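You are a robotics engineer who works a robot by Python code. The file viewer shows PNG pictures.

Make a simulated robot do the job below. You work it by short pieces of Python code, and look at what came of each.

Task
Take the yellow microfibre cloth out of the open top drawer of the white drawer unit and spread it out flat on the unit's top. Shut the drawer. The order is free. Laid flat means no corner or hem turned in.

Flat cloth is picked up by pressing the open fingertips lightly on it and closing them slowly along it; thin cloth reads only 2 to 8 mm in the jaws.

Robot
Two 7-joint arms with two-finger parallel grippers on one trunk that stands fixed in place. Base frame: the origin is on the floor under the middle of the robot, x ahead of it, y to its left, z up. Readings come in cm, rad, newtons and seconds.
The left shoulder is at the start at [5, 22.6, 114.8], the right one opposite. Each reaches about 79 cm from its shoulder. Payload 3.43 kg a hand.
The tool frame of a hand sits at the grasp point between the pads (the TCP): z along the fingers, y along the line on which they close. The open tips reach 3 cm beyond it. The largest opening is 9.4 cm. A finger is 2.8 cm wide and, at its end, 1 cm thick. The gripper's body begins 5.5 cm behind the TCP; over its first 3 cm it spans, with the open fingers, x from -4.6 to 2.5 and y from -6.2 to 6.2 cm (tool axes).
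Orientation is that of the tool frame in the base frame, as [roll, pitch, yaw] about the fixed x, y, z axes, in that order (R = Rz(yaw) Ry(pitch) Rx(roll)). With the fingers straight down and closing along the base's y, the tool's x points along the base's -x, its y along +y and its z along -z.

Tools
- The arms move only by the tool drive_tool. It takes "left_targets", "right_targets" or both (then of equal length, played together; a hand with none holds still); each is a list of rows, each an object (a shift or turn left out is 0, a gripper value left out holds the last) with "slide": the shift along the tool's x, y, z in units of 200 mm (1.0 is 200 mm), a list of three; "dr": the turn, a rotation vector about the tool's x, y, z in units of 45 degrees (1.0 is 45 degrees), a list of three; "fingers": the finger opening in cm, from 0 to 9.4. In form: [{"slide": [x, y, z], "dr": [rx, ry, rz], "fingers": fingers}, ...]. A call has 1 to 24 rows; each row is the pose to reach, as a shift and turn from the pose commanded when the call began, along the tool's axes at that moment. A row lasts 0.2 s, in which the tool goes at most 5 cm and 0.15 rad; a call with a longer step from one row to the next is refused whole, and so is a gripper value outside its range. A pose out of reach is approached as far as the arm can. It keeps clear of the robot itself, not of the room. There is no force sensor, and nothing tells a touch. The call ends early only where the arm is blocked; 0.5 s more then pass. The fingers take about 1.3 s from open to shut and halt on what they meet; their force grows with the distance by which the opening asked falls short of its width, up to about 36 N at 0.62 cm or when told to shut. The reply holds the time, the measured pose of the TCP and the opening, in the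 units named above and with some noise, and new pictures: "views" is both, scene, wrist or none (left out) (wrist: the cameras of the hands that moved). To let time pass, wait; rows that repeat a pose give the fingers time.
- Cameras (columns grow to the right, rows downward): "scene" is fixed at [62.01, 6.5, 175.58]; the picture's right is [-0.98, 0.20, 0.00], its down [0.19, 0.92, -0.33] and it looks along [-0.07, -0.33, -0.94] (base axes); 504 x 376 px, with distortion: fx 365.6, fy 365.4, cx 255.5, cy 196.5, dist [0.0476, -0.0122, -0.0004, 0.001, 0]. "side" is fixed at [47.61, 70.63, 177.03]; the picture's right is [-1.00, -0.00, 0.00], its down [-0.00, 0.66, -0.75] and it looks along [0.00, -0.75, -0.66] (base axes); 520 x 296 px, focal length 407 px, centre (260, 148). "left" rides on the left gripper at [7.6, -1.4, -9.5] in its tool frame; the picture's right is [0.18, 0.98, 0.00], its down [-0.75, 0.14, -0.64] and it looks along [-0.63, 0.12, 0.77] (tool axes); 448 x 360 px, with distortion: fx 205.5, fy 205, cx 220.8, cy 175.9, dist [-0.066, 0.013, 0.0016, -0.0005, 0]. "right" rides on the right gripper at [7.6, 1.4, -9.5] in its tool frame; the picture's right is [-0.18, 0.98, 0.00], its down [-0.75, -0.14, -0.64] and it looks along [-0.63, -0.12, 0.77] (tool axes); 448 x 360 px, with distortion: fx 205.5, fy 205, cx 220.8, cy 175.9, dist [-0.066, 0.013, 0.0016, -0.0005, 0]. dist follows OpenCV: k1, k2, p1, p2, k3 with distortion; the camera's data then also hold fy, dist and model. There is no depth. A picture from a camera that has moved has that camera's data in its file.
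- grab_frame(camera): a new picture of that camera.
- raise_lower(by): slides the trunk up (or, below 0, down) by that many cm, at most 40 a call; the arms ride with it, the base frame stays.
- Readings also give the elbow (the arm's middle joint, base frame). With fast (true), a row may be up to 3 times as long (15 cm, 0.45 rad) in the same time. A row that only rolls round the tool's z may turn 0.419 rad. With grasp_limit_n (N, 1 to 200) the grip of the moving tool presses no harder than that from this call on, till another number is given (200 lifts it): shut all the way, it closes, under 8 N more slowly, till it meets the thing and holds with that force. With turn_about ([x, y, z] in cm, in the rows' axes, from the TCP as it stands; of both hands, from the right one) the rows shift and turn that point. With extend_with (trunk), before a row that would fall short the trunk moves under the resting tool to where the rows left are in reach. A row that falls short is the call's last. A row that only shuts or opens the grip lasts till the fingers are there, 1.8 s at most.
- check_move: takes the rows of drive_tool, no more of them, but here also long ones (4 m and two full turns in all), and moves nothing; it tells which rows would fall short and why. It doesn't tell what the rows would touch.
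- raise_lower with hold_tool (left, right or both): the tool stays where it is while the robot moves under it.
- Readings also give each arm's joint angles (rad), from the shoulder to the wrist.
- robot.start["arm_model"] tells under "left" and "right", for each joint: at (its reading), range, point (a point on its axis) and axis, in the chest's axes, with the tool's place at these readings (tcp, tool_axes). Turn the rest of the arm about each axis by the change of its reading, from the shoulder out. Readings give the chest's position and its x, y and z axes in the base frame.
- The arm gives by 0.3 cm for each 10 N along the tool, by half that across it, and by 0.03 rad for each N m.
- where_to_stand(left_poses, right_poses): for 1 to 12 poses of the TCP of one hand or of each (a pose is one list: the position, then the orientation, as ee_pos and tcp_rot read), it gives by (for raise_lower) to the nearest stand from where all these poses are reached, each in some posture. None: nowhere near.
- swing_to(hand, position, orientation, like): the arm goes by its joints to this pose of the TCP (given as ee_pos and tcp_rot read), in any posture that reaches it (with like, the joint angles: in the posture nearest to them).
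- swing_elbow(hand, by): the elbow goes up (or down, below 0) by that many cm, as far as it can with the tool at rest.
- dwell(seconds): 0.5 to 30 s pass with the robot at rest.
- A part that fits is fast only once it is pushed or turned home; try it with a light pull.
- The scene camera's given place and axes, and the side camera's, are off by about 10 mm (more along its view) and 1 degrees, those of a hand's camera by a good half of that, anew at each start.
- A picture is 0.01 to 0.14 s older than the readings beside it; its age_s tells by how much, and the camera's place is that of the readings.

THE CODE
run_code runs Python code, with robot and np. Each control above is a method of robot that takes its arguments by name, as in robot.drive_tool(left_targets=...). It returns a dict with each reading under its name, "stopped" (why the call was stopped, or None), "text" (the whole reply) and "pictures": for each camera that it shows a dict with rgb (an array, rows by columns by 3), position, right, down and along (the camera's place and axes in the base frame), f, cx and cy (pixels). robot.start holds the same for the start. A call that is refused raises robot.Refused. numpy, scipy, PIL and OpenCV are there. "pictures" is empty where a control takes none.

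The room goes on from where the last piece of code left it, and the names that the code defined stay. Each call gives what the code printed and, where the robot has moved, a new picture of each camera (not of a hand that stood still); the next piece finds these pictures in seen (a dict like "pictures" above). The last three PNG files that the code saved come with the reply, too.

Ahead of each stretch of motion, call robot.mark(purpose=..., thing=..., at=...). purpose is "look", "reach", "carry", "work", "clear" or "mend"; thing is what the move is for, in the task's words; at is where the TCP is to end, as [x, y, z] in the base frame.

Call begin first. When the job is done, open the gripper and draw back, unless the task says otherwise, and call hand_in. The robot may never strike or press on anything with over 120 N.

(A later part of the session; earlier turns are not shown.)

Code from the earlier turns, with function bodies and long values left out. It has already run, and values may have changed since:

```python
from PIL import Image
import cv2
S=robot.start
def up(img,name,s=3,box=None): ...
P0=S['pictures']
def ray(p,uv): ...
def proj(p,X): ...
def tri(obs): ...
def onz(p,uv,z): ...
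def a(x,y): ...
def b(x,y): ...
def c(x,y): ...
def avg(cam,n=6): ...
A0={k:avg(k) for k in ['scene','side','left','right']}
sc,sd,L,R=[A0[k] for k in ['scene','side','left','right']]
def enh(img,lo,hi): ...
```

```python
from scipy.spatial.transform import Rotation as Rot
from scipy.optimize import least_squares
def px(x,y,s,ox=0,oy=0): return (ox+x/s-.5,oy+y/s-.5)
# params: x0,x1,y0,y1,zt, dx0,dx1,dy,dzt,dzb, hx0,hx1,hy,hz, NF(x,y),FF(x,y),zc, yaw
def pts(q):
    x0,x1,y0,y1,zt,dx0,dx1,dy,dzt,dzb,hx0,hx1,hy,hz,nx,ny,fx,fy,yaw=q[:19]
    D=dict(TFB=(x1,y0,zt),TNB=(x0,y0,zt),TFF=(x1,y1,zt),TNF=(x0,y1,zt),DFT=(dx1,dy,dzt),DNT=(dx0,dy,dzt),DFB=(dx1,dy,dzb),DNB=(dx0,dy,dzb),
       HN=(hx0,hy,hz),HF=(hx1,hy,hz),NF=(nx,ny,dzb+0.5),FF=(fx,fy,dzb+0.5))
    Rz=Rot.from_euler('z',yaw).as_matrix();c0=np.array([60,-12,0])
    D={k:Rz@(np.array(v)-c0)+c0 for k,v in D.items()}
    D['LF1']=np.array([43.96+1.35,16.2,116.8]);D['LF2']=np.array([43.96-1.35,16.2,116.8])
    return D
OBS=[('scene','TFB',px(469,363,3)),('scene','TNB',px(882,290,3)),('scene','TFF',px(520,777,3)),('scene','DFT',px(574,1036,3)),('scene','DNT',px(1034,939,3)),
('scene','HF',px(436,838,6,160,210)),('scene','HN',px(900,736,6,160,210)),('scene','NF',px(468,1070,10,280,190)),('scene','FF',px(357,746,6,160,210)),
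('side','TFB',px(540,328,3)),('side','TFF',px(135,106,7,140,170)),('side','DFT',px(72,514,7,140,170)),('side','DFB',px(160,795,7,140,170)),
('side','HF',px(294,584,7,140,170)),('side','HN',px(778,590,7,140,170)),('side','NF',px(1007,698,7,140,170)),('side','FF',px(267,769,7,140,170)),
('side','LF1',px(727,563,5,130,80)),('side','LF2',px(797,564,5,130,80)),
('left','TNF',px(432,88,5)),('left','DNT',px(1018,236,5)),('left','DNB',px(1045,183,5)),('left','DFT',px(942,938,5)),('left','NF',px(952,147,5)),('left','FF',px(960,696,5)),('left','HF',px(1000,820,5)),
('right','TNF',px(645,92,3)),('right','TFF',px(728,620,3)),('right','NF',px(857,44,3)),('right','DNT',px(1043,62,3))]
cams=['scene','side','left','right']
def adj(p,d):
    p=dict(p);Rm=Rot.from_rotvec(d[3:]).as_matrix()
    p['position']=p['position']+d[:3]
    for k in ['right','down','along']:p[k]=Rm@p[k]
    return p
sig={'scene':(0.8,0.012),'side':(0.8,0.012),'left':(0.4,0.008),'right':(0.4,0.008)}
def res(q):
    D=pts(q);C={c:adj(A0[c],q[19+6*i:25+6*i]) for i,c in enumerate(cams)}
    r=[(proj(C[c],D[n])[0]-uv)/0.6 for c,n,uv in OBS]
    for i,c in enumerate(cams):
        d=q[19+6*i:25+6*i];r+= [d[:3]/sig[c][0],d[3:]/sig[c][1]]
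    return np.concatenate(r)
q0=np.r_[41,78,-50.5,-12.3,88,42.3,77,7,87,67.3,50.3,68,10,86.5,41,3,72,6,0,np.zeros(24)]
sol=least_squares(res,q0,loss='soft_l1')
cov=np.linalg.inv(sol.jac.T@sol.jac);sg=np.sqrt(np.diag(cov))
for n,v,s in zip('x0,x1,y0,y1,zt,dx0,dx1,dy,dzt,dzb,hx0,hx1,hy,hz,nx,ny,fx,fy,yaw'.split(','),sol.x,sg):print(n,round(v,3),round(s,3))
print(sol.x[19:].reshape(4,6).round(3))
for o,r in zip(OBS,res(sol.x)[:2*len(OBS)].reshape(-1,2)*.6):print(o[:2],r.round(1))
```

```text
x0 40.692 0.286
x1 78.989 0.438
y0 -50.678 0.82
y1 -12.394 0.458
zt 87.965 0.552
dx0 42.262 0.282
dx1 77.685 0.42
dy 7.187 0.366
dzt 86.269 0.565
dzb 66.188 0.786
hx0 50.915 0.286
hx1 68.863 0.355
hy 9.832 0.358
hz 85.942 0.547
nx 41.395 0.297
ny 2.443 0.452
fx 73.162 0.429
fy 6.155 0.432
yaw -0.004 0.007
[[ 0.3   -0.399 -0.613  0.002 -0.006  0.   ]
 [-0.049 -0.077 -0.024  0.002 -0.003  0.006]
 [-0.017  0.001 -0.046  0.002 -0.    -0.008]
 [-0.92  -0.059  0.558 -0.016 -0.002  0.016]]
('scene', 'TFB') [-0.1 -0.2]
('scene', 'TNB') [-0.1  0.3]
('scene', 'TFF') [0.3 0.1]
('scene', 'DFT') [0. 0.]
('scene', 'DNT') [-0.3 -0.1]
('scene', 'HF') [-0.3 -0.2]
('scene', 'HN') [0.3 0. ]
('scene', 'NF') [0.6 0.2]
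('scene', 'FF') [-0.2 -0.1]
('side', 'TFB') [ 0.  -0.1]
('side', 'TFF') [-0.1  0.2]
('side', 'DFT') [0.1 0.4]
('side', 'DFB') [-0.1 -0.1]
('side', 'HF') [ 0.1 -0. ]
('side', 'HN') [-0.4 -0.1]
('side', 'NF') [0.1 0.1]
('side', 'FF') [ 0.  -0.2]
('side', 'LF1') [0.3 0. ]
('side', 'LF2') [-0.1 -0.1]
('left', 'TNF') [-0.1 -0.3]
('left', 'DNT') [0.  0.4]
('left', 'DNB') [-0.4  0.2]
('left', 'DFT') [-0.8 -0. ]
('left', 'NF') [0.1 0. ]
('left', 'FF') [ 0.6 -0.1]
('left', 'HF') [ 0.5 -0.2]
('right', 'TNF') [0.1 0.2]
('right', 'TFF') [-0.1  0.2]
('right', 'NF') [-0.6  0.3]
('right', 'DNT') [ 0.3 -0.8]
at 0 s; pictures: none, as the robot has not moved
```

```python
CAL={c:sol.x[19+6*i:25+6*i].copy() for i,c in enumerate(cams)}
AM=S['arm_model']
def fk(h,q,zc=114.76):
    m=AM[h];Rm=np.eye(3);t=np.zeros(3);P=[]
    for i in range(7):
        p=np.array(m['point'][i]);ax=np.array(m['axis'][i]);ax=ax/np.linalg.norm(ax)
        P.append(Rm@p+t)
        Ri=Rot.from_rotvec(ax*(q[i]-m['at'][i])).as_matrix()
        t=Rm@(p-Ri@p)+t;Rm=Rm@Ri
    o=np.array([0,0,zc])
    return Rm@np.array(m['tcp'])+t+o,Rm@np.array(m['tool_axes']).T,np.array(P)+o
def ik(h,p,Rm,q0,zc=114.76,w=0.02,elb=None):
    rg=np.array(AM[h]['range']);q0=np.clip(q0,rg[:,0]+1e-3,rg[:,1]-1e-3)
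    def f(q):
        a_,b_,P=fk(h,q,zc)
        r=[a_-p,20*Rot.from_matrix(b_@Rm.T).as_rotvec(),w*(q-q0)]
        if elb is not None:r.append([0.01*(P[3][2]-elb)])
        return np.concatenate(r)
    s=least_squares(f,q0,bounds=(rg[:,0],rg[:,1]))
    return s.x,np.linalg.norm(f(s.x)[:6])
def RZX(z,x):
    z=np.array(z,float);z/=np.linalg.norm(z);x=np.array(x,float);x-=z*(x@z);x/=np.linalg.norm(x)
    return np.stack([x,np.cross(z,x),z],1)
def rpy(r):return Rot.from_euler('xyz',r).as_matrix()
CMD={h:(np.array(S[h+'_ee_pos']),rpy(S[h+'_tcp_rot'])) for h in ['left','right']}
LAST=S
from scipy.interpolate import PchipInterpolator
from scipy.spatial.transform import RotationSpline,Slerp
def path(h,wps,n,ease=0.25,start=None):
    # wps: (u in 0..1, pos, R)
    st=start or CMD[h]
    us=[0]+[w[0] for w in wps];ps=[st[0]]+[np.array(w[1],float) for w in wps];Rs=Rot.from_matrix([st[1]]+[w[2] for w in wps])
    t=np.arange(1,n+1)/n
    if ease>0:
        tt=np.linspace(0,1,401);v=np.minimum(1,0.3+0.7*np.minimum(tt,1-tt)/ease);s=np.cumsum(v);s=(s-s[0])/(s[-1]-s[0]);t=np.interp(t,tt,s)
    P=PchipInterpolator(us,ps)(t);Q=Slerp(us,Rs)(np.clip(t,0,1)).as_matrix()
    return list(zip(P,Q))
def rows(h,pl,fing=None):
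    p0,R0=CMD[h];out=[]
    for i,(p,Rm) in enumerate(pl):
        r={'slide':(R0.T@(p-p0)/20).tolist(),'dr':(Rot.from_matrix(R0.T@Rm).as_rotvec()/(np.pi/4)).tolist()}
        if fing is not None:
            f=fing[i] if hasattr(fing,'__len__') else fing
            if f is not None:r['fingers']=float(f)
        out.append(r)
    return out
def steps(h,pl,start=None):
    pl=[start or CMD[h]]+pl
    return round(max(np.linalg.norm(a_[0]-b_[0]) for a_,b_ in zip(pl,pl[1:])),2),round(max(Rot.from_matrix(a_[1].T@b_[1]).magnitude() for a_,b_ in zip(pl,pl[1:])),3)
def sim(h,pl,q=None,zc=None,every=3,elb=None):
    q=np.array(LAST[h+'_joint angles']) if q is None else q
    zc=zc or LAST['chest position'][2]
    for i,(p,Rm) in enumerate(pl):
        q,e=ik(h,p,Rm,q,zc,elb=elb)
        if i%every==every-1 or i==len(pl)-1:
            P=fk(h,q,zc)[2];print(i,p.round(1),'q',q.round(2),'e%.2f'%e,'elb',P[3].round(0),'wr',P[5].round(0))
    return q
def show(r):
    print('t',r['time_s'],'stopped',r['stopped'],'chest',r['chest position'])
    for h in ['left','right']:
        Rm=rpy(r[h+'_tcp_rot'])
        print(h,r[h+'_ee_pos'],'err',(np.array(r[h+'_ee_pos'])-CMD[h][0]).round(2),'rot err',Rot.from_matrix(Rm@CMD[h][1].T).as_rotvec().round(3),'w',r[h+'_gripper_width'],'elb',r[h+'_elbow'],'q',r[h+'_joint angles'])
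def drive(l=None,r=None,lf=None,rf=None,**kw):
    global LAST
    a_={}
    if l is not None:a_['left_targets']=rows('left',l,lf)
    if r is not None:a_['right_targets']=rows('right',r,rf)
    res_=robot.drive_tool(**a_,**kw)
    if l is not None:CMD['left']=l[-1]
    if r is not None:CMD['right']=r[-1]
    LAST=res_;show(res_)
    if res_['stopped']:print(res_['text'])
    return res_
d=np.radians
def yawR(a_):return Rot.from_euler('z',d(a_)).as_matrix()
Rdown=RZX([0,0,-1],[-1,0,0])
Rpick=RZX([-np.sin(d(7)),0,-np.cos(d(7))],[1,0,0])
pr=path('right',[(0.5,[49,-7,103],yawR(-90)@Rdown),(1,[49.5,-1.2,88],Rpick)],24,ease=0.08)
print(steps('right',pr));q=sim('right',pr)
q2=sim('right',path('right',[(1,[47.7,-1,69.7],Rpick)],4,start=pr[-1]),q,every=1)
for nm,xup in [('cam top',1),('cam below',-1)]:
    Rw=RZX([1,-1,-0.3],[0,0,xup])
    pl=path('left',[(1,[40,20,106],Rw)],24,ease=0.08);print(nm,steps('left',pl));q=sim('left',pl,every=4)
    Rf=RZX([np.cos(d(28)),-np.sin(d(28)),-0.05],[0,-xup,0])
    pl2=path('left',[(0.3,[55,3,102],RZX([1,-1.5,0],[0,0,xup])),(1,[72.5,-15,119],Rf)],20,start=pl[-1]);q=sim('left',pl2,q,every=4)
    pl3=path('left',[(1,[44,-15.5,91],RZX([1,-0.3,-1.2],[0,-xup,0]))],12,start=pl2[-1]);q=sim('left',pl3,q,every=4)
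```

```text
(np.float64(1.57), 0.139)
2 [ 47.6 -11.  111.6] q [ 2.21  0.42 -1.99  1.48 -0.99  1.52 -1.9 ] e0.00 elb [ 28. -33. 131.] wr [ 48. -11. 131.]
5 [ 48.2  -9.7 109. ] q [ 2.2   0.37 -2.07  1.47 -0.96  1.43 -1.49] e0.00 elb [ 29. -32. 131.] wr [ 48. -10. 128.]
8 [ 48.7  -8.4 106.1] q [ 2.19  0.31 -2.15  1.47 -0.93  1.33 -1.08] e0.00 elb [ 30. -30. 131.] wr [ 49.  -8. 125.]
11 [ 49.  -7. 103.] q [ 2.17  0.23 -2.23  1.46 -0.89  1.23 -0.67] e0.00 elb [ 30. -28. 131.] wr [ 49.  -7. 122.]
14 [49.2 -5.5 99.5] q [ 2.13  0.14 -2.31  1.41 -0.82  1.17 -0.28] e0.00 elb [ 31. -25. 130.] wr [ 50.  -5. 118.]
17 [49.4 -4.  95.7] q [ 2.07  0.04 -2.39  1.34 -0.74  1.11  0.1 ] e0.00 elb [ 32. -22. 128.] wr [ 51.  -4. 115.]
20 [49.5 -2.5 91.4] q [ 1.99 -0.06 -2.47  1.25 -0.65  1.05  0.46] e0.00 elb [ 33. -20. 126.] wr [ 51.  -2. 110.]
23 [49.5 -1.2 88. ] q [ 1.92 -0.12 -2.54  1.17 -0.58  1.01  0.73] e0.00 elb [ 34. -18. 123.] wr [ 52.  -1. 107.]
0 [49.1 -1.2 84.4] q [ 1.84 -0.14 -2.56  1.14 -0.6   0.96  0.74] e0.00 elb [ 34. -17. 121.] wr [ 51.  -1. 103.]
1 [48.6 -1.1 78.8] q [ 1.69 -0.15 -2.57  1.07 -0.68  0.91  0.76] e0.00 elb [ 35. -17. 117.] wr [51. -1. 98.]
2 [48.1 -1.  73.3] q [ 1.53 -0.17 -2.57  0.94 -0.76  0.88  0.76] e0.00 elb [ 35. -16. 112.] wr [50. -1. 92.]
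3 [47.7 -1.  69.7] q [ 1.41 -0.19 -2.57  0.82 -0.8   0.88  0.74] e0.00 elb [ 34. -16. 108.] wr [50. -1. 89.]
cam top (np.float64(0.76), 0.112)
3 [ 43.4  12.  117.7] q [ 2.06  0.63 -1.56  1.56 -0.98  1.69 -1.83] e0.00 elb [ 28.  39. 127.] wr [ 45.  16. 136.]
7 [ 42.7  13.6 115.3] q [ 1.98  0.86 -1.56  1.72 -0.9   1.44 -1.57] e0.00 elb [ 25.  44. 123.] wr [ 43.  23. 132.]
11 [ 42.   15.3 112.9] q [ 1.88  1.1  -1.58  1.91 -0.86  1.13 -1.35] e0.00 elb [ 20.  49. 120.] wr [ 40.  29. 126.]
15 [ 41.3  17.  110.4] q [ 1.79  1.34 -1.63  2.11 -0.86  0.77 -1.16] e0.00 elb [ 14.  52. 117.] wr [ 36.  33. 120.]
19 [ 40.6  18.6 108. ] q [ 1.7   1.52 -1.73  2.29 -0.94  0.38 -0.91] e0.00 elb [  8.  53. 115.] wr [ 31.  34. 114.]
23 [ 40.  20. 106.] q [ 1.77  1.62 -1.97  2.42 -2.09  0.09  0.36] e0.00 elb [  5.  53. 114.] wr [ 27.  33. 110.]
3 [ 47.9  10.9 103.2] q [ 1.    1.11 -1.25  2.13 -2.86  0.13  0.99] e0.00 elb [ 18.  49. 107.] wr [ 36.  25. 105.]
7 [ 57.8   0.  102.2] q [ 1.13  0.62 -1.35  1.64 -2.86  0.05  0.77] e0.00 elb [ 29.  39. 104.] wr [ 47.  15. 103.]
11 [ 65.4  -8.1 105.4] q [ 1.34  0.26 -1.44  1.27 -2.86  0.26  0.36] e0.00 elb [ 34.  29. 108.] wr [ 52.   5. 108.]
15 [ 70.8 -13.6 112.7] q [ 1.59 -0.07 -1.61  0.84 -2.83  0.33  0.08] e0.00 elb [ 35.  19. 115.] wr [ 55.  -3. 115.]
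19 [ 72.5 -15.  119. ] q [ 1.74 -0.24 -1.78  0.57 -2.66  0.31 -0.15] e0.00 elb [ 34.  13. 119.] wr [ 56.  -6. 120.]
3 [ 64.  -15.1 110.6] q [ 1.74 -0.06 -1.78  1.17 -2.62  0.77 -0.01] e0.00 elb [ 35.  19. 119.] wr [ 47.  -8. 116.]
7 [ 52.5 -15.4  99.3] q [ 1.65 -0.07 -1.8   1.5  -2.47  1.14  0.16] e0.00 elb [ 35.  18. 117.] wr [ 38. -10. 110.]
11 [ 44.  -15.5  91. ] q [ 1.53 -0.14 -1.83  1.58 -2.36  1.3   0.3 ] e0.00 elb [ 35.  16. 113.] wr [ 32. -12. 105.]
cam below (np.float64(0.76), 0.068)
3 [ 43.4  12.  117.7] q [ 2.11  0.63 -1.55  1.72 -1.21  1.67 -2.1 ] e0.00 elb [ 27.  39. 128.] wr [ 40.  14. 136.]
7 [ 42.7  13.6 115.3] q [ 2.06  0.84 -1.52  2.01 -1.39  1.45 -2.14] e0.00 elb [ 24.  44. 125.] wr [ 35.  18. 132.]
11 [ 42.   15.3 112.9] q [ 1.97  1.07 -1.52  2.24 -1.6   1.21 -2.22] e0.00 elb [ 20.  48. 121.] wr [ 32.  22. 127.]
15 [ 41.3  17.  110.4] q [ 1.85  1.31 -1.56  2.41 -1.82  0.89 -2.35] e0.00 elb [ 15.  51. 117.] wr [ 29.  26. 122.]
19 [ 40.6  18.6 108. ] q [ 1.7   1.52 -1.67  2.47 -2.05  0.47 -2.52] e0.00 elb [  9.  53. 115.] wr [ 27.  30. 115.]
23 [ 40.  20. 106.] q [ 1.57  1.62 -1.78  2.42 -2.15  0.08 -2.71] e0.00 elb [  6.  53. 114.] wr [ 27.  33. 110.]
3 [ 47.9  10.9 103.2] q [ 1.    1.11 -1.25  2.13 -2.86  0.13 -2.15] e0.00 elb [ 18.  49. 107.] wr [ 36.  25. 105.]
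7 [ 57.8   0.  102.2] q [ 1.13  0.62 -1.34  1.64 -2.86  0.05 -2.38] e0.00 elb [ 29.  39. 104.] wr [ 47.  15. 103.]
11 [ 65.4  -8.1 105.4] q [ 1.34  0.26 -1.44  1.27 -2.86  0.26 -2.78] e0.00 elb [ 34.  29. 108.] wr [ 52.   5. 108.]
15 [ 70.8 -13.6 112.7] q [ 1.61 -0.07 -1.65  0.84 -2.84  0.32 -3.  ] e0.00 elb [ 35.  19. 116.] wr [ 55.  -3. 115.]
19 [ 72.5 -15.  119. ] q [ 1.82 -0.27 -2.07  0.57 -2.63  0.26 -3.  ] e0.00 elb [ 33.  13. 121.] wr [ 56.  -6. 120.]
3 [ 64.  -15.1 110.6] q [ 1.92 -0.13 -2.06  1.17 -2.52  0.67 -2.9 ] e0.00 elb [ 33.  17. 124.] wr [ 47.  -8. 116.]
7 [ 52.5 -15.4  99.3] q [ 1.88 -0.15 -2.05  1.5  -2.31  0.97 -2.77] e0.00 elb [ 34.  16. 123.] wr [ 38. -10. 110.]
11 [ 44.  -15.5  91. ] q [ 1.77 -0.23 -2.05  1.58 -2.18  1.1  -2.66] e0.00 elb [ 34.  14. 119.] wr [ 32. -12. 105.]
at 0 s; pictures: none, as the robot has not moved
```

```python
Rw=RZX([0.8,-0.4,-0.5],[0,0,1])
pl=path('left',[(0.4,[42,18,116],Slerp([0,1],Rot.from_matrix([CMD['left'][1],Rw]))(0.4).as_matrix()),(1,[41,21,109],Rw)],24,ease=0.1)
print(steps('left',pl));q=sim('left',pl,every=4)
print(robot.check_move(left_targets=rows('left',pl),right_targets=rows('right',pr))['text'])
```

```text
(np.float64(1.12), 0.123)
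3 [ 43.1  13.9 118.5] q [ 2.1   0.67 -1.58  1.59 -1.01  1.72 -1.79] e0.00 elb [ 27.  40. 127.] wr [ 43.  18. 137.]
7 [ 42.2  17.1 116.8] q [ 2.07  0.93 -1.59  1.77 -0.97  1.49 -1.45] e0.00 elb [ 22.  46. 124.] wr [ 41.  25. 134.]
11 [ 41.7  18.8 114.9] q [ 2.05  1.16 -1.62  1.97 -1.02  1.22 -1.07] e0.00 elb [ 17.  50. 121.] wr [ 37.  30. 130.]
15 [ 41.3  20.  112.9] q [ 2.03  1.35 -1.67  2.18 -1.2   0.95 -0.6 ] e0.00 elb [ 13.  52. 118.] wr [ 33.  32. 125.]
19 [ 41.1  20.8 110.8] q [ 1.99  1.48 -1.73  2.38 -1.64  0.76  0.12] e0.00 elb [  9.  53. 116.] wr [ 29.  31. 121.]
23 [ 41.  21. 109.] q [ 1.86  1.48 -1.7   2.51 -2.14  0.8   0.85] e0.03 elb [ 10.  53. 116.] wr [ 26.  28. 118.]
every row is in reach
at 0 s; pictures: scene, side
```

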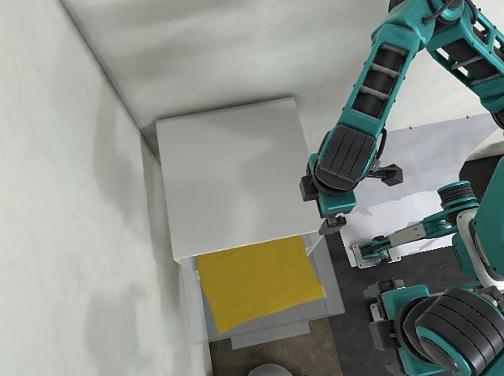

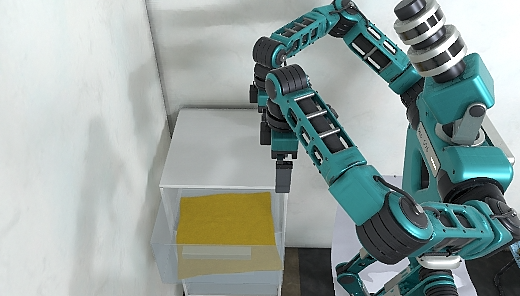

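```python
Rw=RZX([0.7,-0.45,-0.55],[0,0,1])
pl=path('left',[(0.4,[45,18,115],Slerp([0,1],Rot.from_matrix([CMD['left'][1],Rw]))(0.4).as_matrix()),(1,[48,21,106],Rw)],24,ease=0.1)
print(steps('left',pl));q=sim('left',pl,every=6)
robot.mark(purpose='reach',thing='yellow microfibre cloth',at=[47.8,-1,69.6])
r=drive(l=pl,r=pr,rf=5.0,lf=6.0)
```

```text
(np.float64(1.13), 0.118)
5 [ 44.5  15.7 117.1] q [ 2.07  0.75 -1.6   1.6  -1.    1.64 -1.67] e0.00 elb [ 26.  42. 126.] wr [ 45.  21. 135.]
11 [ 45.4  18.8 113.6] q [ 2.    1.04 -1.64  1.8  -1.01  1.27 -1.17] e0.00 elb [ 21.  48. 122.] wr [ 42.  29. 129.]
17 [ 46.6  20.5 109.7] q [ 1.94  1.26 -1.74  2.04 -1.26  0.83 -0.5 ] e0.00 elb [ 16.  51. 119.] wr [ 38.  32. 122.]
23 [ 48.  21. 106.] q [ 1.84  1.3  -1.81  2.21 -1.96  0.64  0.57] e0.00 elb [ 15.  51. 117.] wr [ 35.  30. 116.]
t 5.3 stopped None chest [-0.07, -0.07, 114.69]
left [48.01, 21.14, 105.91] err [ 0.01  0.14 -0.09] rot err [-0.003 -0.001  0.001] w 5.99 elb [14.89, 51.4, 116.93] q [1.84, 1.297, -1.801, 2.197, -1.951, 0.641, 0.559]
right [49.55, -1.07, 88.03] err [0.05 0.13 0.03] rot err [ 0.001  0.001 -0.001] w 4.97 elb [34.99, -21.51, 119.91] q [1.778, 0.021, -2.225, 1.169, -0.967, 1.161, 0.908]
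at 5 s; pictures: scene, right, left, side
```

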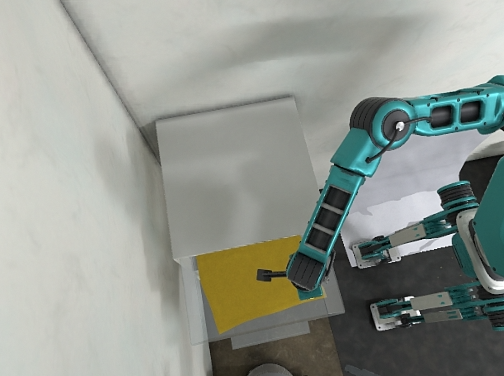

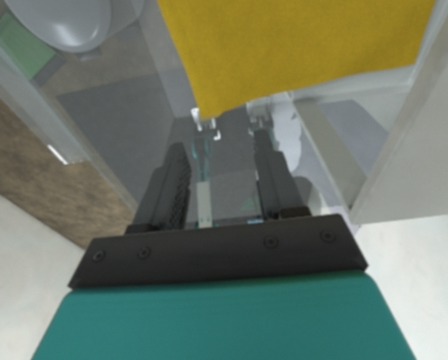

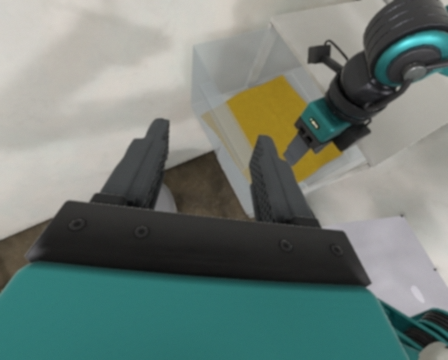

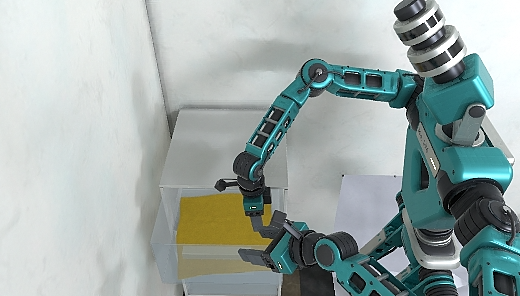

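```python
A1={k:avg(k) for k in cams}
up(enh(A1['right']['rgb'],40,190),'a.png',4,(0,0,448,260))
up(enh(A1['left']['rgb'],40,210),'b.png',6,(180,0,400,230))
up(A1['side']['rgb'],'c.png',6,(140,100,360,296))
print(A1['right']['position'],A1['left']['position'])
```

```text
[58.29 -2.58 96.38] [ 45.87  24.35 117.7 ]
at 5 s; pictures: a.png, b.png, c.png
```

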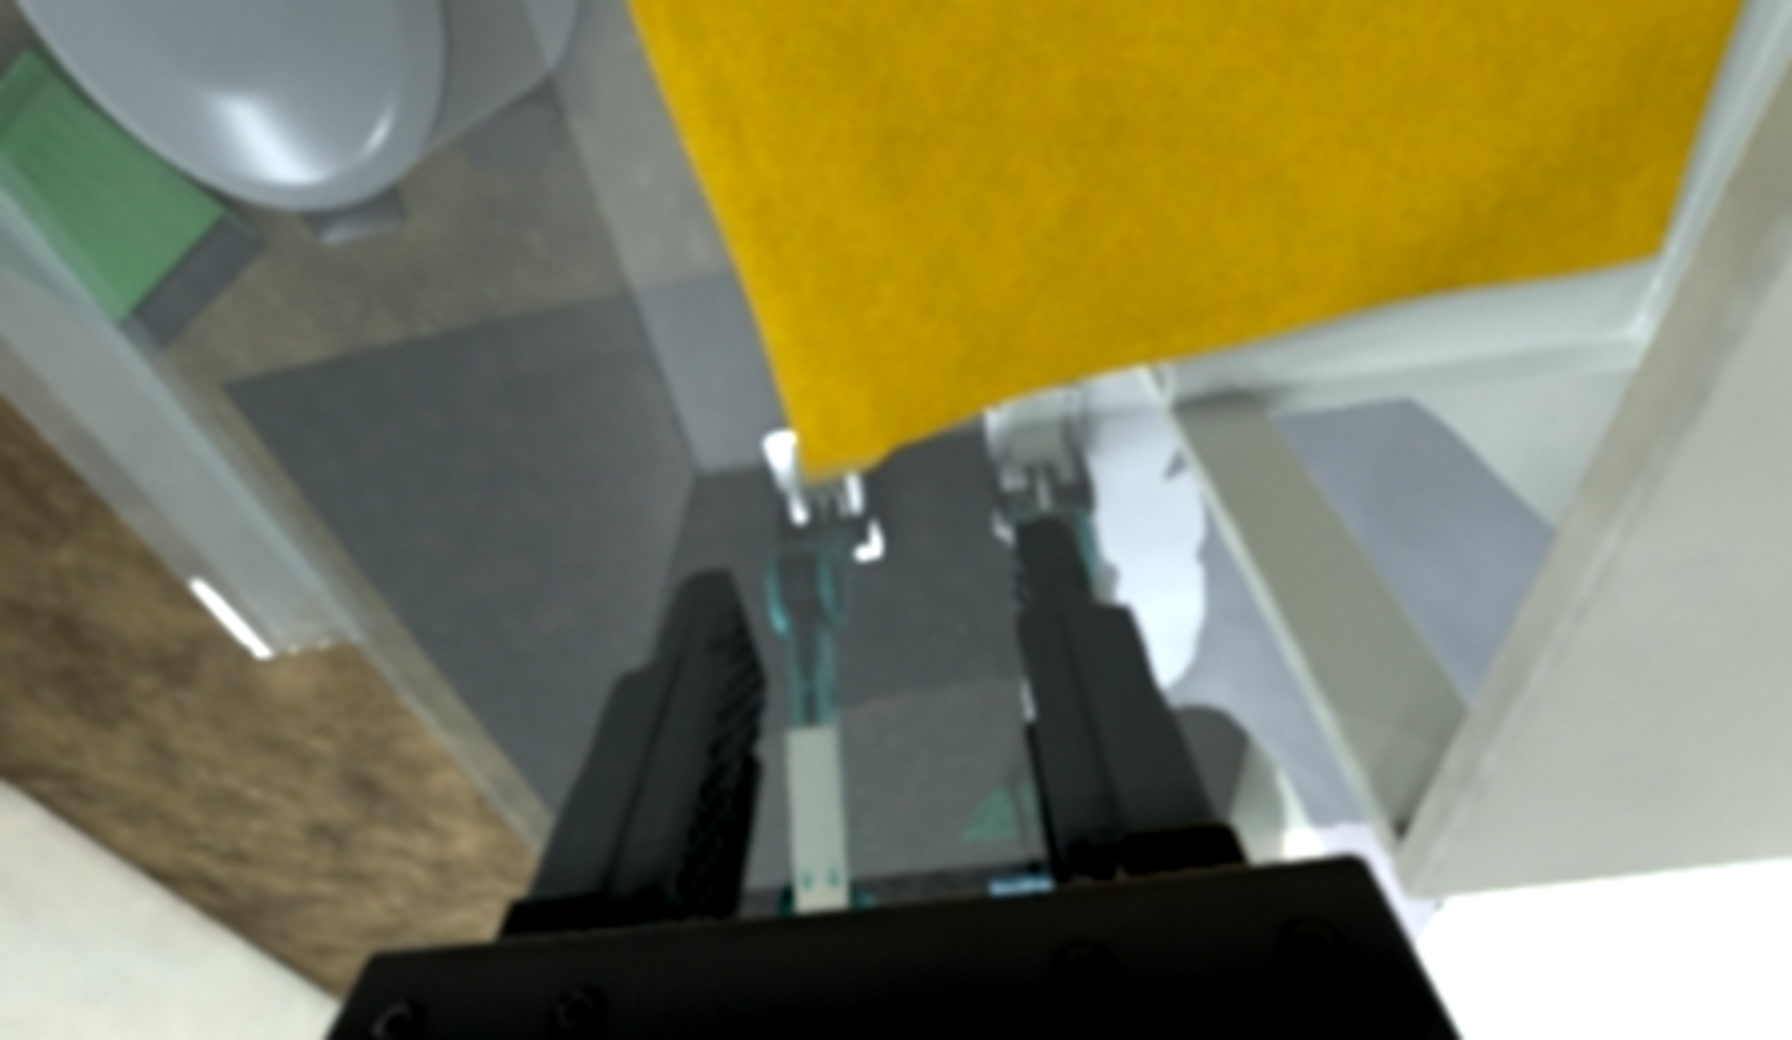

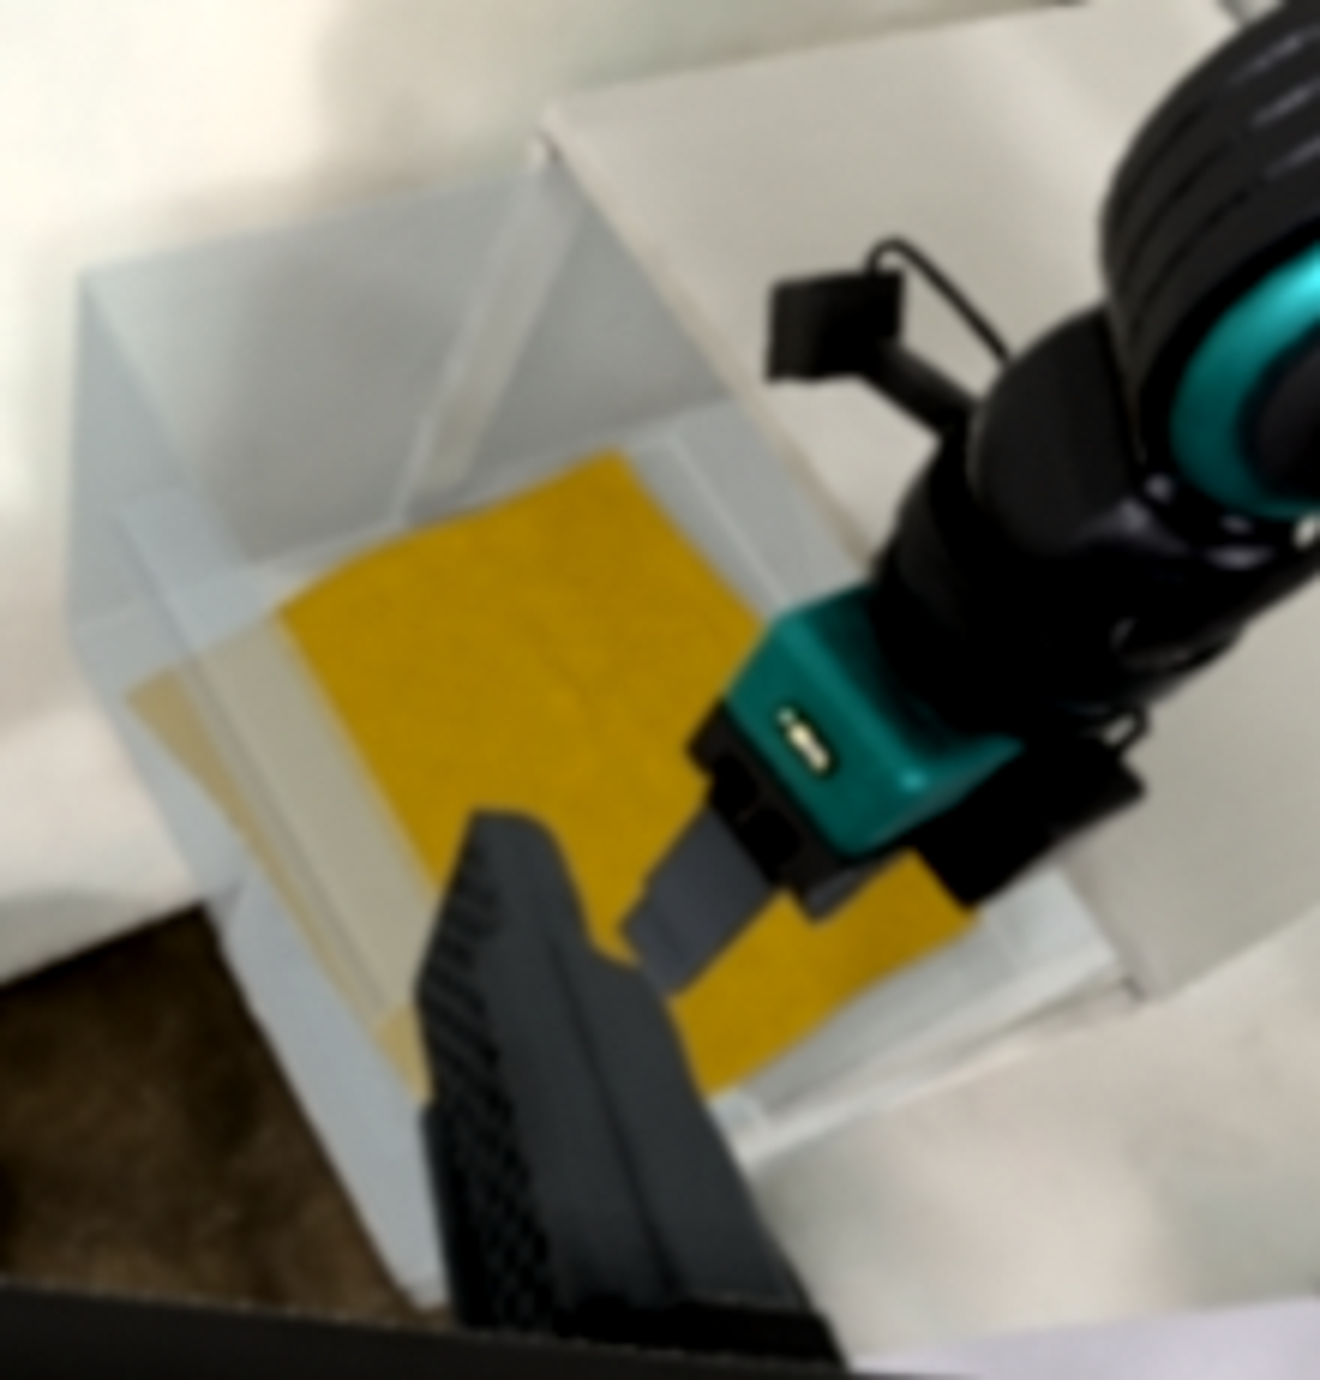

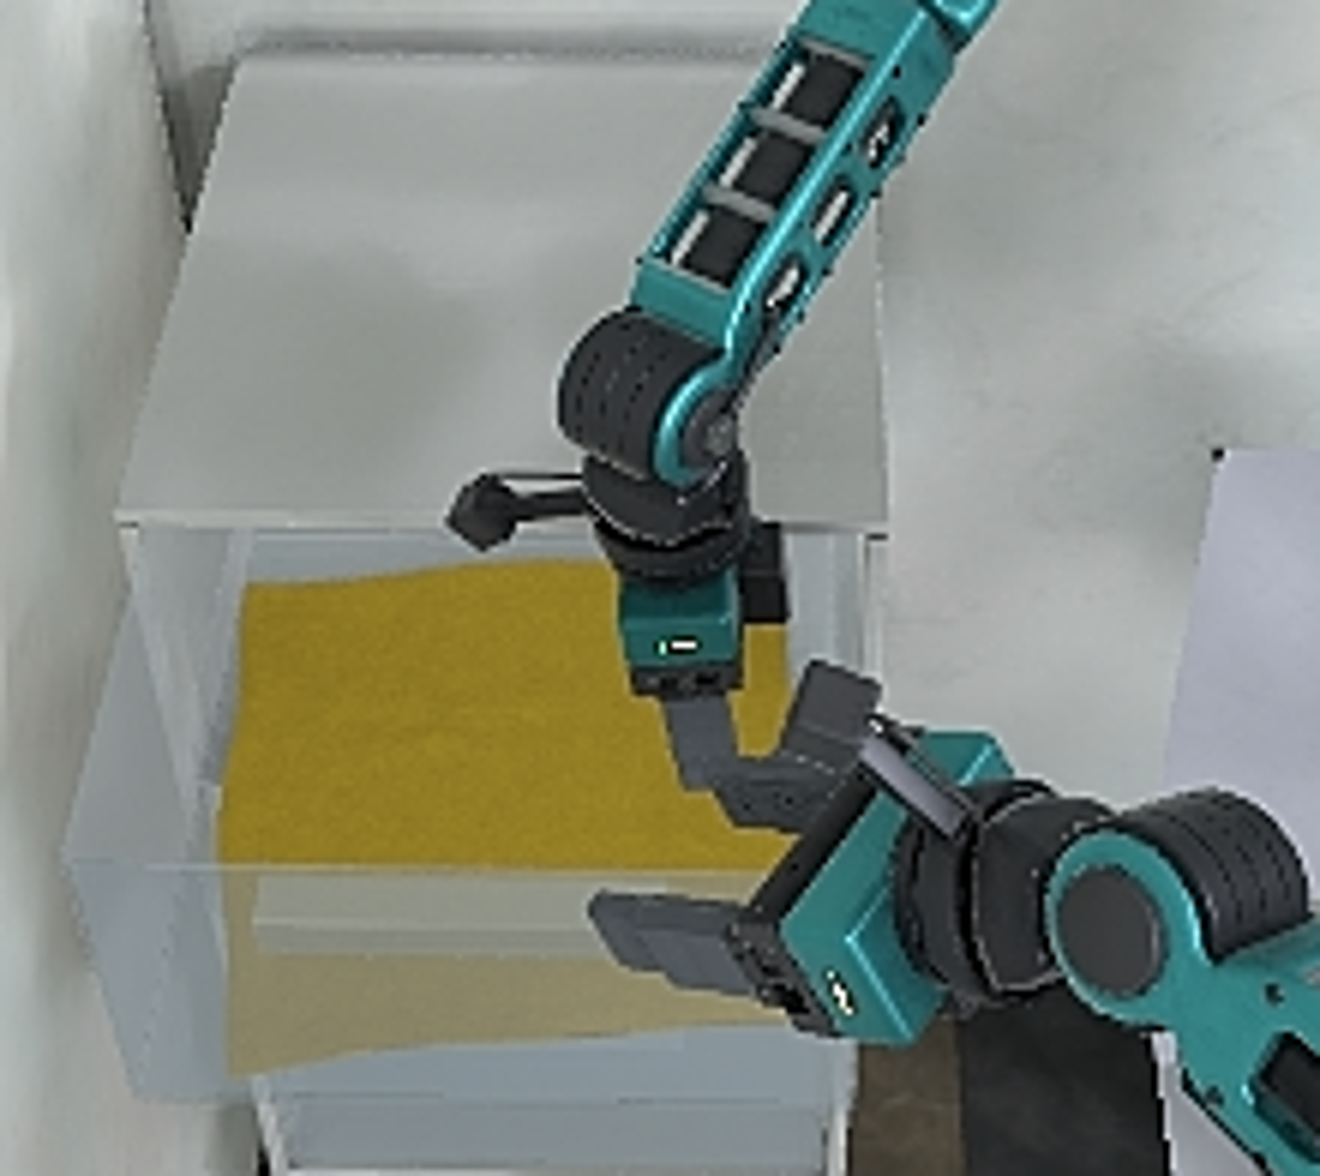

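```python
def adjc(p,dd):
    p=dict(p);B=np.stack([p['right'],p['down'],p['along']],1)
    p['position']=p['position']+B@dd[:3];B2=B@Rot.from_rotvec(dd[3:]).as_matrix()
    p['right'],p['down'],p['along']=B2.T
    return p
O2=[(A0,)+o for o in OBS]+[(A1,'right','NF',px(808,486,4)),(A1,'right','NB',px(1660,254,4)),(A1,'right','DNBi',px(700,472,4)),(A1,'right','TNF',px(1412,897,4)),
(A1,'left','TFF',px(553,106,6,180)),(A1,'left','DFT',px(80,270,6,180)),(A1,'left','DFB',px(66,640,6,180)),(A1,'left','FF',px(123,693,6,180)),(A1,'left','FB',px(615,447,6,180)),(A1,'left','NB',px(980,914,6,180)),(A1,'left','TNF',px(1150,1002,6,180)),
(A1,'side','TNF',px(888,524,6,140,100)),(A0,'side','FB',px(287,190,7,140,170)),(A0,'side','NB',px(911,152,7,140,170))]
def pts2(q):
    D=pts(q);D['NB']=np.array([q[43],q[44],q[9]+.5]);D['FB']=np.array([q[45],q[46],q[9]+.5]);D['DNBi']=D['DNB']+[0.25,-0.25,0.25];return D
def res2(q):
    D=pts2(q)
    r=[(proj(adjc(A[c],q[19+6*cams.index(c):25+6*cams.index(c)]),D[n])[0]-uv)/0.6 for A,c,n,uv in O2]
    for i,c in enumerate(cams):
        dd=q[19+6*i:25+6*i];r+= [dd[:3]/sig[c][0],dd[3:]/sig[c][1]]
    return np.concatenate(r)
s2=least_squares(res2,np.r_[sol.x[:19],np.zeros(24),44.6,-29,77,-26],loss='soft_l1')
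sg=np.sqrt(np.diag(np.linalg.inv(s2.jac.T@s2.jac)))
for n,v,s in zip('x0,x1,y0,y1,zt,dx0,dx1,dy,dzt,dzb,hx0,hx1,hy,hz,nx,ny,fx,fy,yaw'.split(','),s2.x,sg):print(n,round(v,3),round(s,3))
print(s2.x[19:43].reshape(4,6).round(3),s2.x[43:])
for o,r in zip(O2,res2(s2.x)[:2*len(O2)].reshape(-1,2)*.6):
    if np.abs(r).max()>0.6:print(o[1:3],r.round(1))
CAL={c:s2.x[19+6*i:25+6*i].copy() for i,c in enumerate(cams)}
def cal(A):return {c:adjc(A[c],CAL[c]) for c in A}
C1=cal(A1);zc=s2.x[9]+.5
for uv in [(808,486),(790,415),(740,275),(690,150),(635,10),(890,455),(985,410),(1150,365)]:print(onz(C1['right'],px(*uv,4),zc))
p,Rm=np.array(LAST['right_ee_pos']),rpy(LAST['right_tcp_rot'])
print((proj(C1['right'],[p+Rm@np.array([1.35,s*2.5,3]) for s in (-1,1)])+.5)*4,(proj(A1['right'],[p+Rm@np.array([1.35,s*2.5,3]) for s in (-1,1)])+.5)*4)
```

```text
x0 40.731 0.113
x1 79.479 0.149
y0 -50.46 0.331
y1 -11.918 0.111
zt 87.705 0.228
dx0 42.381 0.12
dx1 78.054 0.158
dy 7.972 0.073
dzt 86.583 0.249
dzb 66.315 0.289
hx0 51.125 0.162
hx1 69.159 0.158
hy 10.636 0.103
hz 86.277 0.265
nx 41.448 0.136
ny 3.324 0.092
fx 73.533 0.149
fy 7.053 0.117
yaw 0.003 0.005
[[-0.403 -0.13  -0.26  -0.009 -0.007 -0.005]
 [ 0.366 -0.567 -0.96  -0.007 -0.012 -0.009]
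 [ 0.45   0.032 -0.584 -0.007  0.006  0.004]
 [-0.366 -0.202 -1.092 -0.002  0.012 -0.017]] [ 45.80808274 -28.97194471  78.03344388 -25.49140218]
('scene', 'NF') [0.9 0.2]
('side', 'TFF') [-0.   0.6]
('left', 'DNT') [-0.2  1. ]
('left', 'DNB') [-0.9  0.1]
('left', 'DFT') [-1.1 -0.1]
('right', 'DNT') [ 1.7 -0.6]
('right', 'NF') [ 0.  -0.6]
('left', 'DFB') [ 0.  -1.7]
('left', 'TNF') [ 1.8 -0.5]
[41.3  3.3 66.8]
[44.5  3.3 66.8]
[50.   3.7 66.8]
[54.   4.2 66.8]
[57.8  4.6 66.8]
[42.1 -0.3 66.8]
[43.4 -4.3 66.8]
[ 44.2 -10.7  66.8]
[[ 745.72021029  571.53912593]
 [1019.67917642  531.24591489]] [[ 722.19237448  553.71469177]
 [1016.0031644   503.61650207]]
at 5 s; pictures: none, as the robot has not moved
```

```python
pr=path('right',[(1,[47.9,-0.5,71.4],Rpick)],8,ease=0.35)
print(steps('right',pr))
r=drive(r=pr)
A2={k:avg(k,4) for k in cams}
up(enh(A2['right']['rgb'],20,190),'a.png',4,(60,20,400,260))
up(enh(A2['left']['rgb'],30,210),'b.png',6,(180,0,400,230))
```

```text
(np.float64(2.76), 0.0)
t 7.3 stopped None chest [0.05, -0.05, 114.82]
left [48.0, 21.17, 105.89] err [ 0.    0.17 -0.11] rot err [-0.001  0.003  0.002] w 5.99 elb [14.72, 51.01, 117.11] q [1.845, 1.297, -1.819, 2.199, -1.962, 0.63, 0.564]
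right [47.59, -0.4, 71.52] err [-0.31  0.1   0.12] rot err [-0.001  0.003 -0.001] w 4.97 elb [34.26, -18.71, 107.0] q [1.347, -0.075, -2.225, 0.866, -1.196, 1.023, 0.871]
at 7 s; pictures: scene, right, side, a.png, b.png
```

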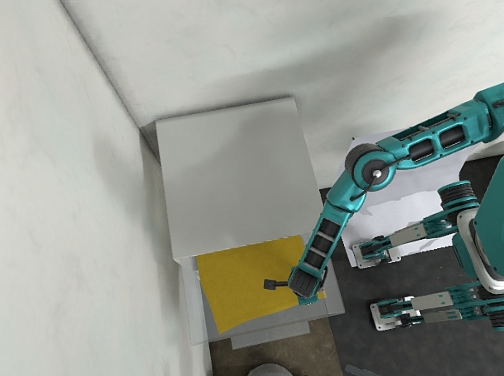

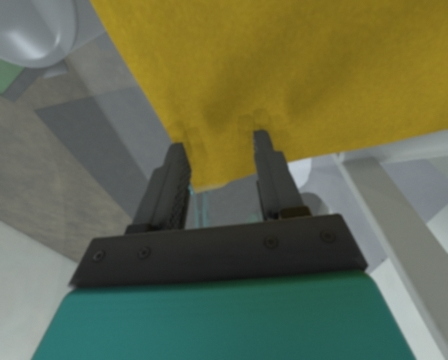

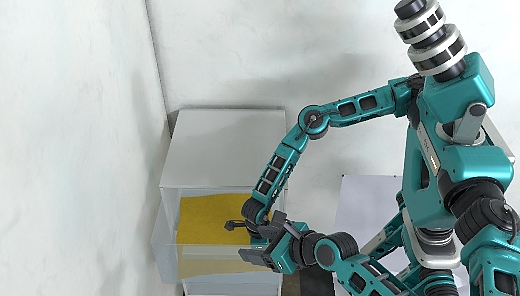

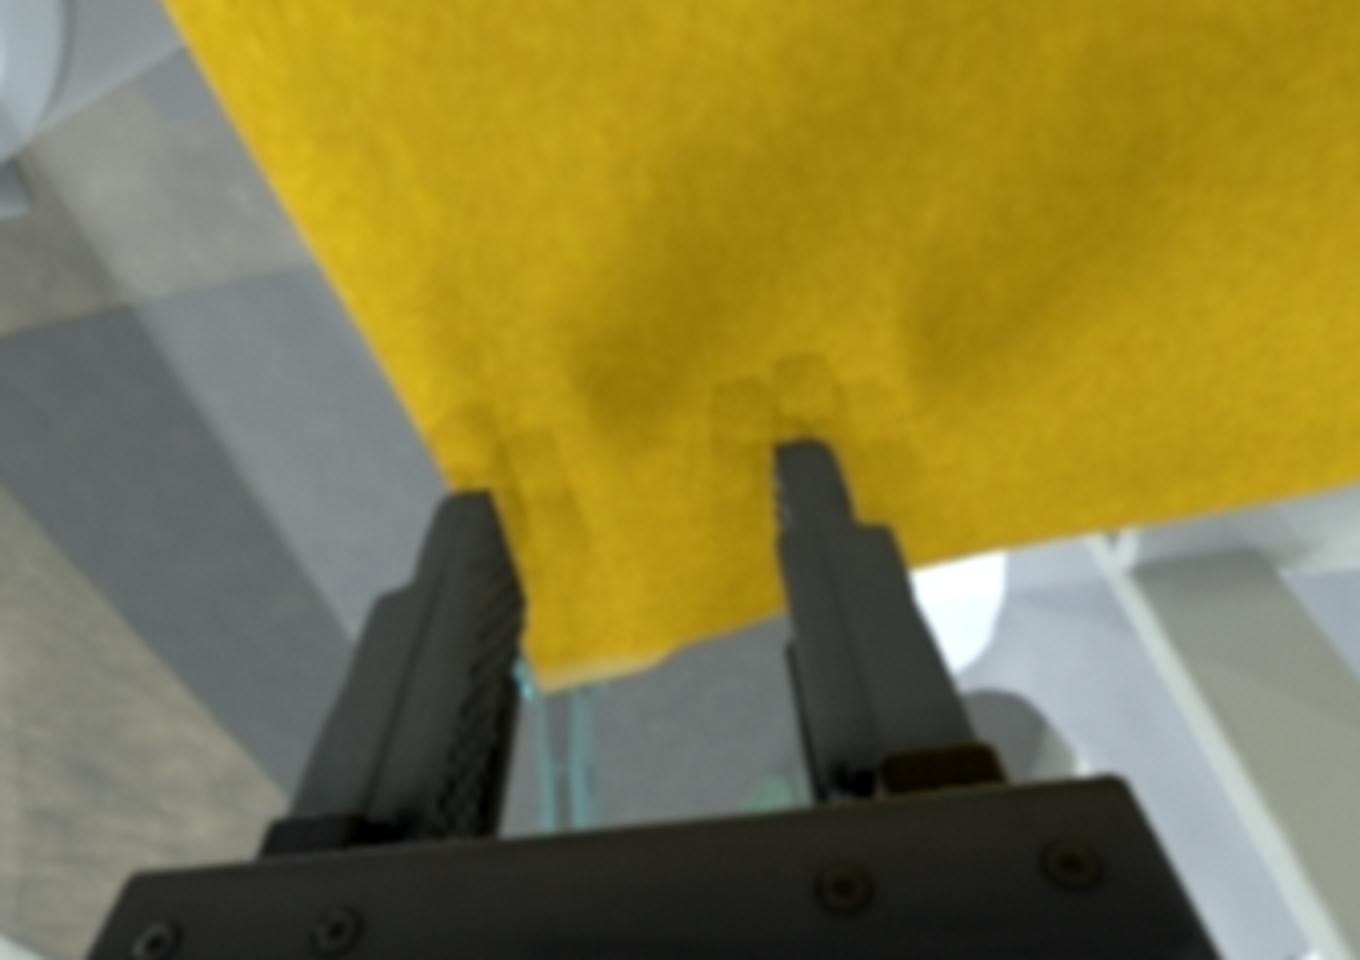

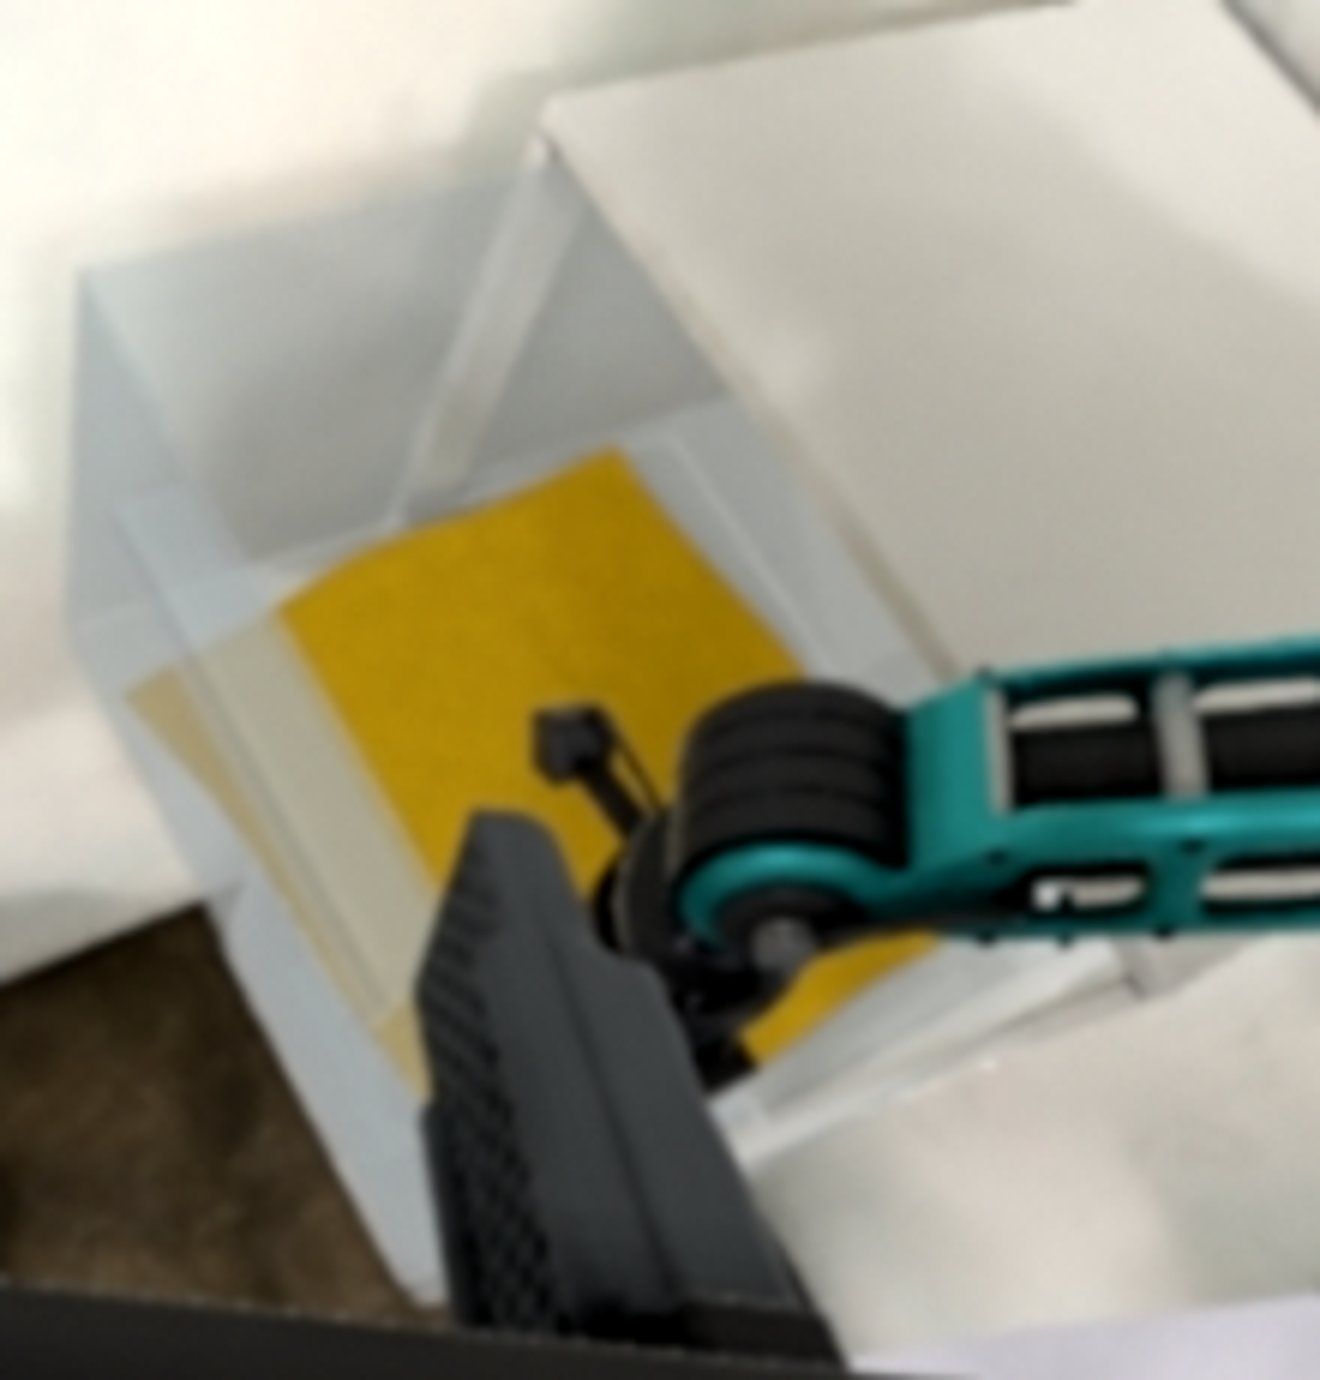

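```python
C2=cal(A2)
print(tri([(C1['right'],px(808,486,4)),(C2['right'],px(540,692,4,60,20))]),tri([(A1['right'],px(808,486,4)),(A2['right'],px(540,692,4,60,20))]))
print(tri([(C1['right'],px(890,455,4)),(C2['right'],px(668,654,4,60,20))]))
for uv in [(540,692),(450,490),(320,262),(165,5),(668,654),(910,572)]:print(onz(C2['right'],px(*uv,4,60,20),66.8),onz(A2['right'],px(*uv,4,60,20),66.8))
print(onz(C2['right'],px(493,492,4,60,20),68.4),onz(C2['right'],px(775,442,4,60,20),68.4))
print(onz(A2['right'],px(493,492,4,60,20),68.4),onz(A2['right'],px(775,442,4,60,20),68.4))
for i in range(3):
    g=robot.grab_frame(camera='side');print(g.get('right_ee_pos'),g.get('time_s'))
```

```text
(array([41.6,  3.4, 67.2]), [0.13, 0.13]) (array([40.8,  3.4, 66.7]), [0.14, 0.14])
(array([42.3, -0.1, 67.1]), [0.2, 0.2])
[41.1  3.6 66.8] [41.   3.4 66.8]
[47.9  3.7 66.8] [47.5  3.4 66.8]
[52.9  4.3 66.8] [52.2  3.8 66.8]
[56.6  4.8 66.8] [55.8  4.3 66.8]
[42.   0.1 66.8] [41.8  0.1 66.8]
[43.8 -5.8 66.8] [43.3 -5.6 66.8]
[48.9  2.3 68.4] [49.  -2.8 68.4]
[48.4  2.1 68.4] [48.5 -2.8 68.4]
None None
None None
None None
at 7 s; pictures: none, as the robot has not moved
```

```python
pr=path('right',[(1,[47.9,-0.45,69.75],Rpick)],3,ease=0)
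r=drive(r=pr,views='none')
A3={k:avg(k,4) for k in ['right']}
up(enh(A3['right']['rgb'],20,190),'a.png',4,(60,20,400,260))
print(A3['right']['position']-A2['right']['position'])
```

```text
t 8.3 stopped None chest [-0.06, -0.09, 114.75]
left [47.96, 21.17, 105.96] err [-0.04  0.17 -0.04] rot err [-0.002 -0.001  0.001] w 5.99 elb [14.59, 51.48, 117.12] q [1.852, 1.297, -1.817, 2.197, -1.951, 0.635, 0.559]
right [47.91, -0.42, 69.94] err [0.01 0.03 0.19] rot err [ 0.001  0.001 -0.003] w 4.97 elb [33.7, -18.22, 105.24] q [1.285, -0.079, -2.161, 0.799, -1.267, 1.049, 0.85]
[ 0.16 -0.04 -1.37]
at 8 s; pictures: scene, right, side, a.png
```

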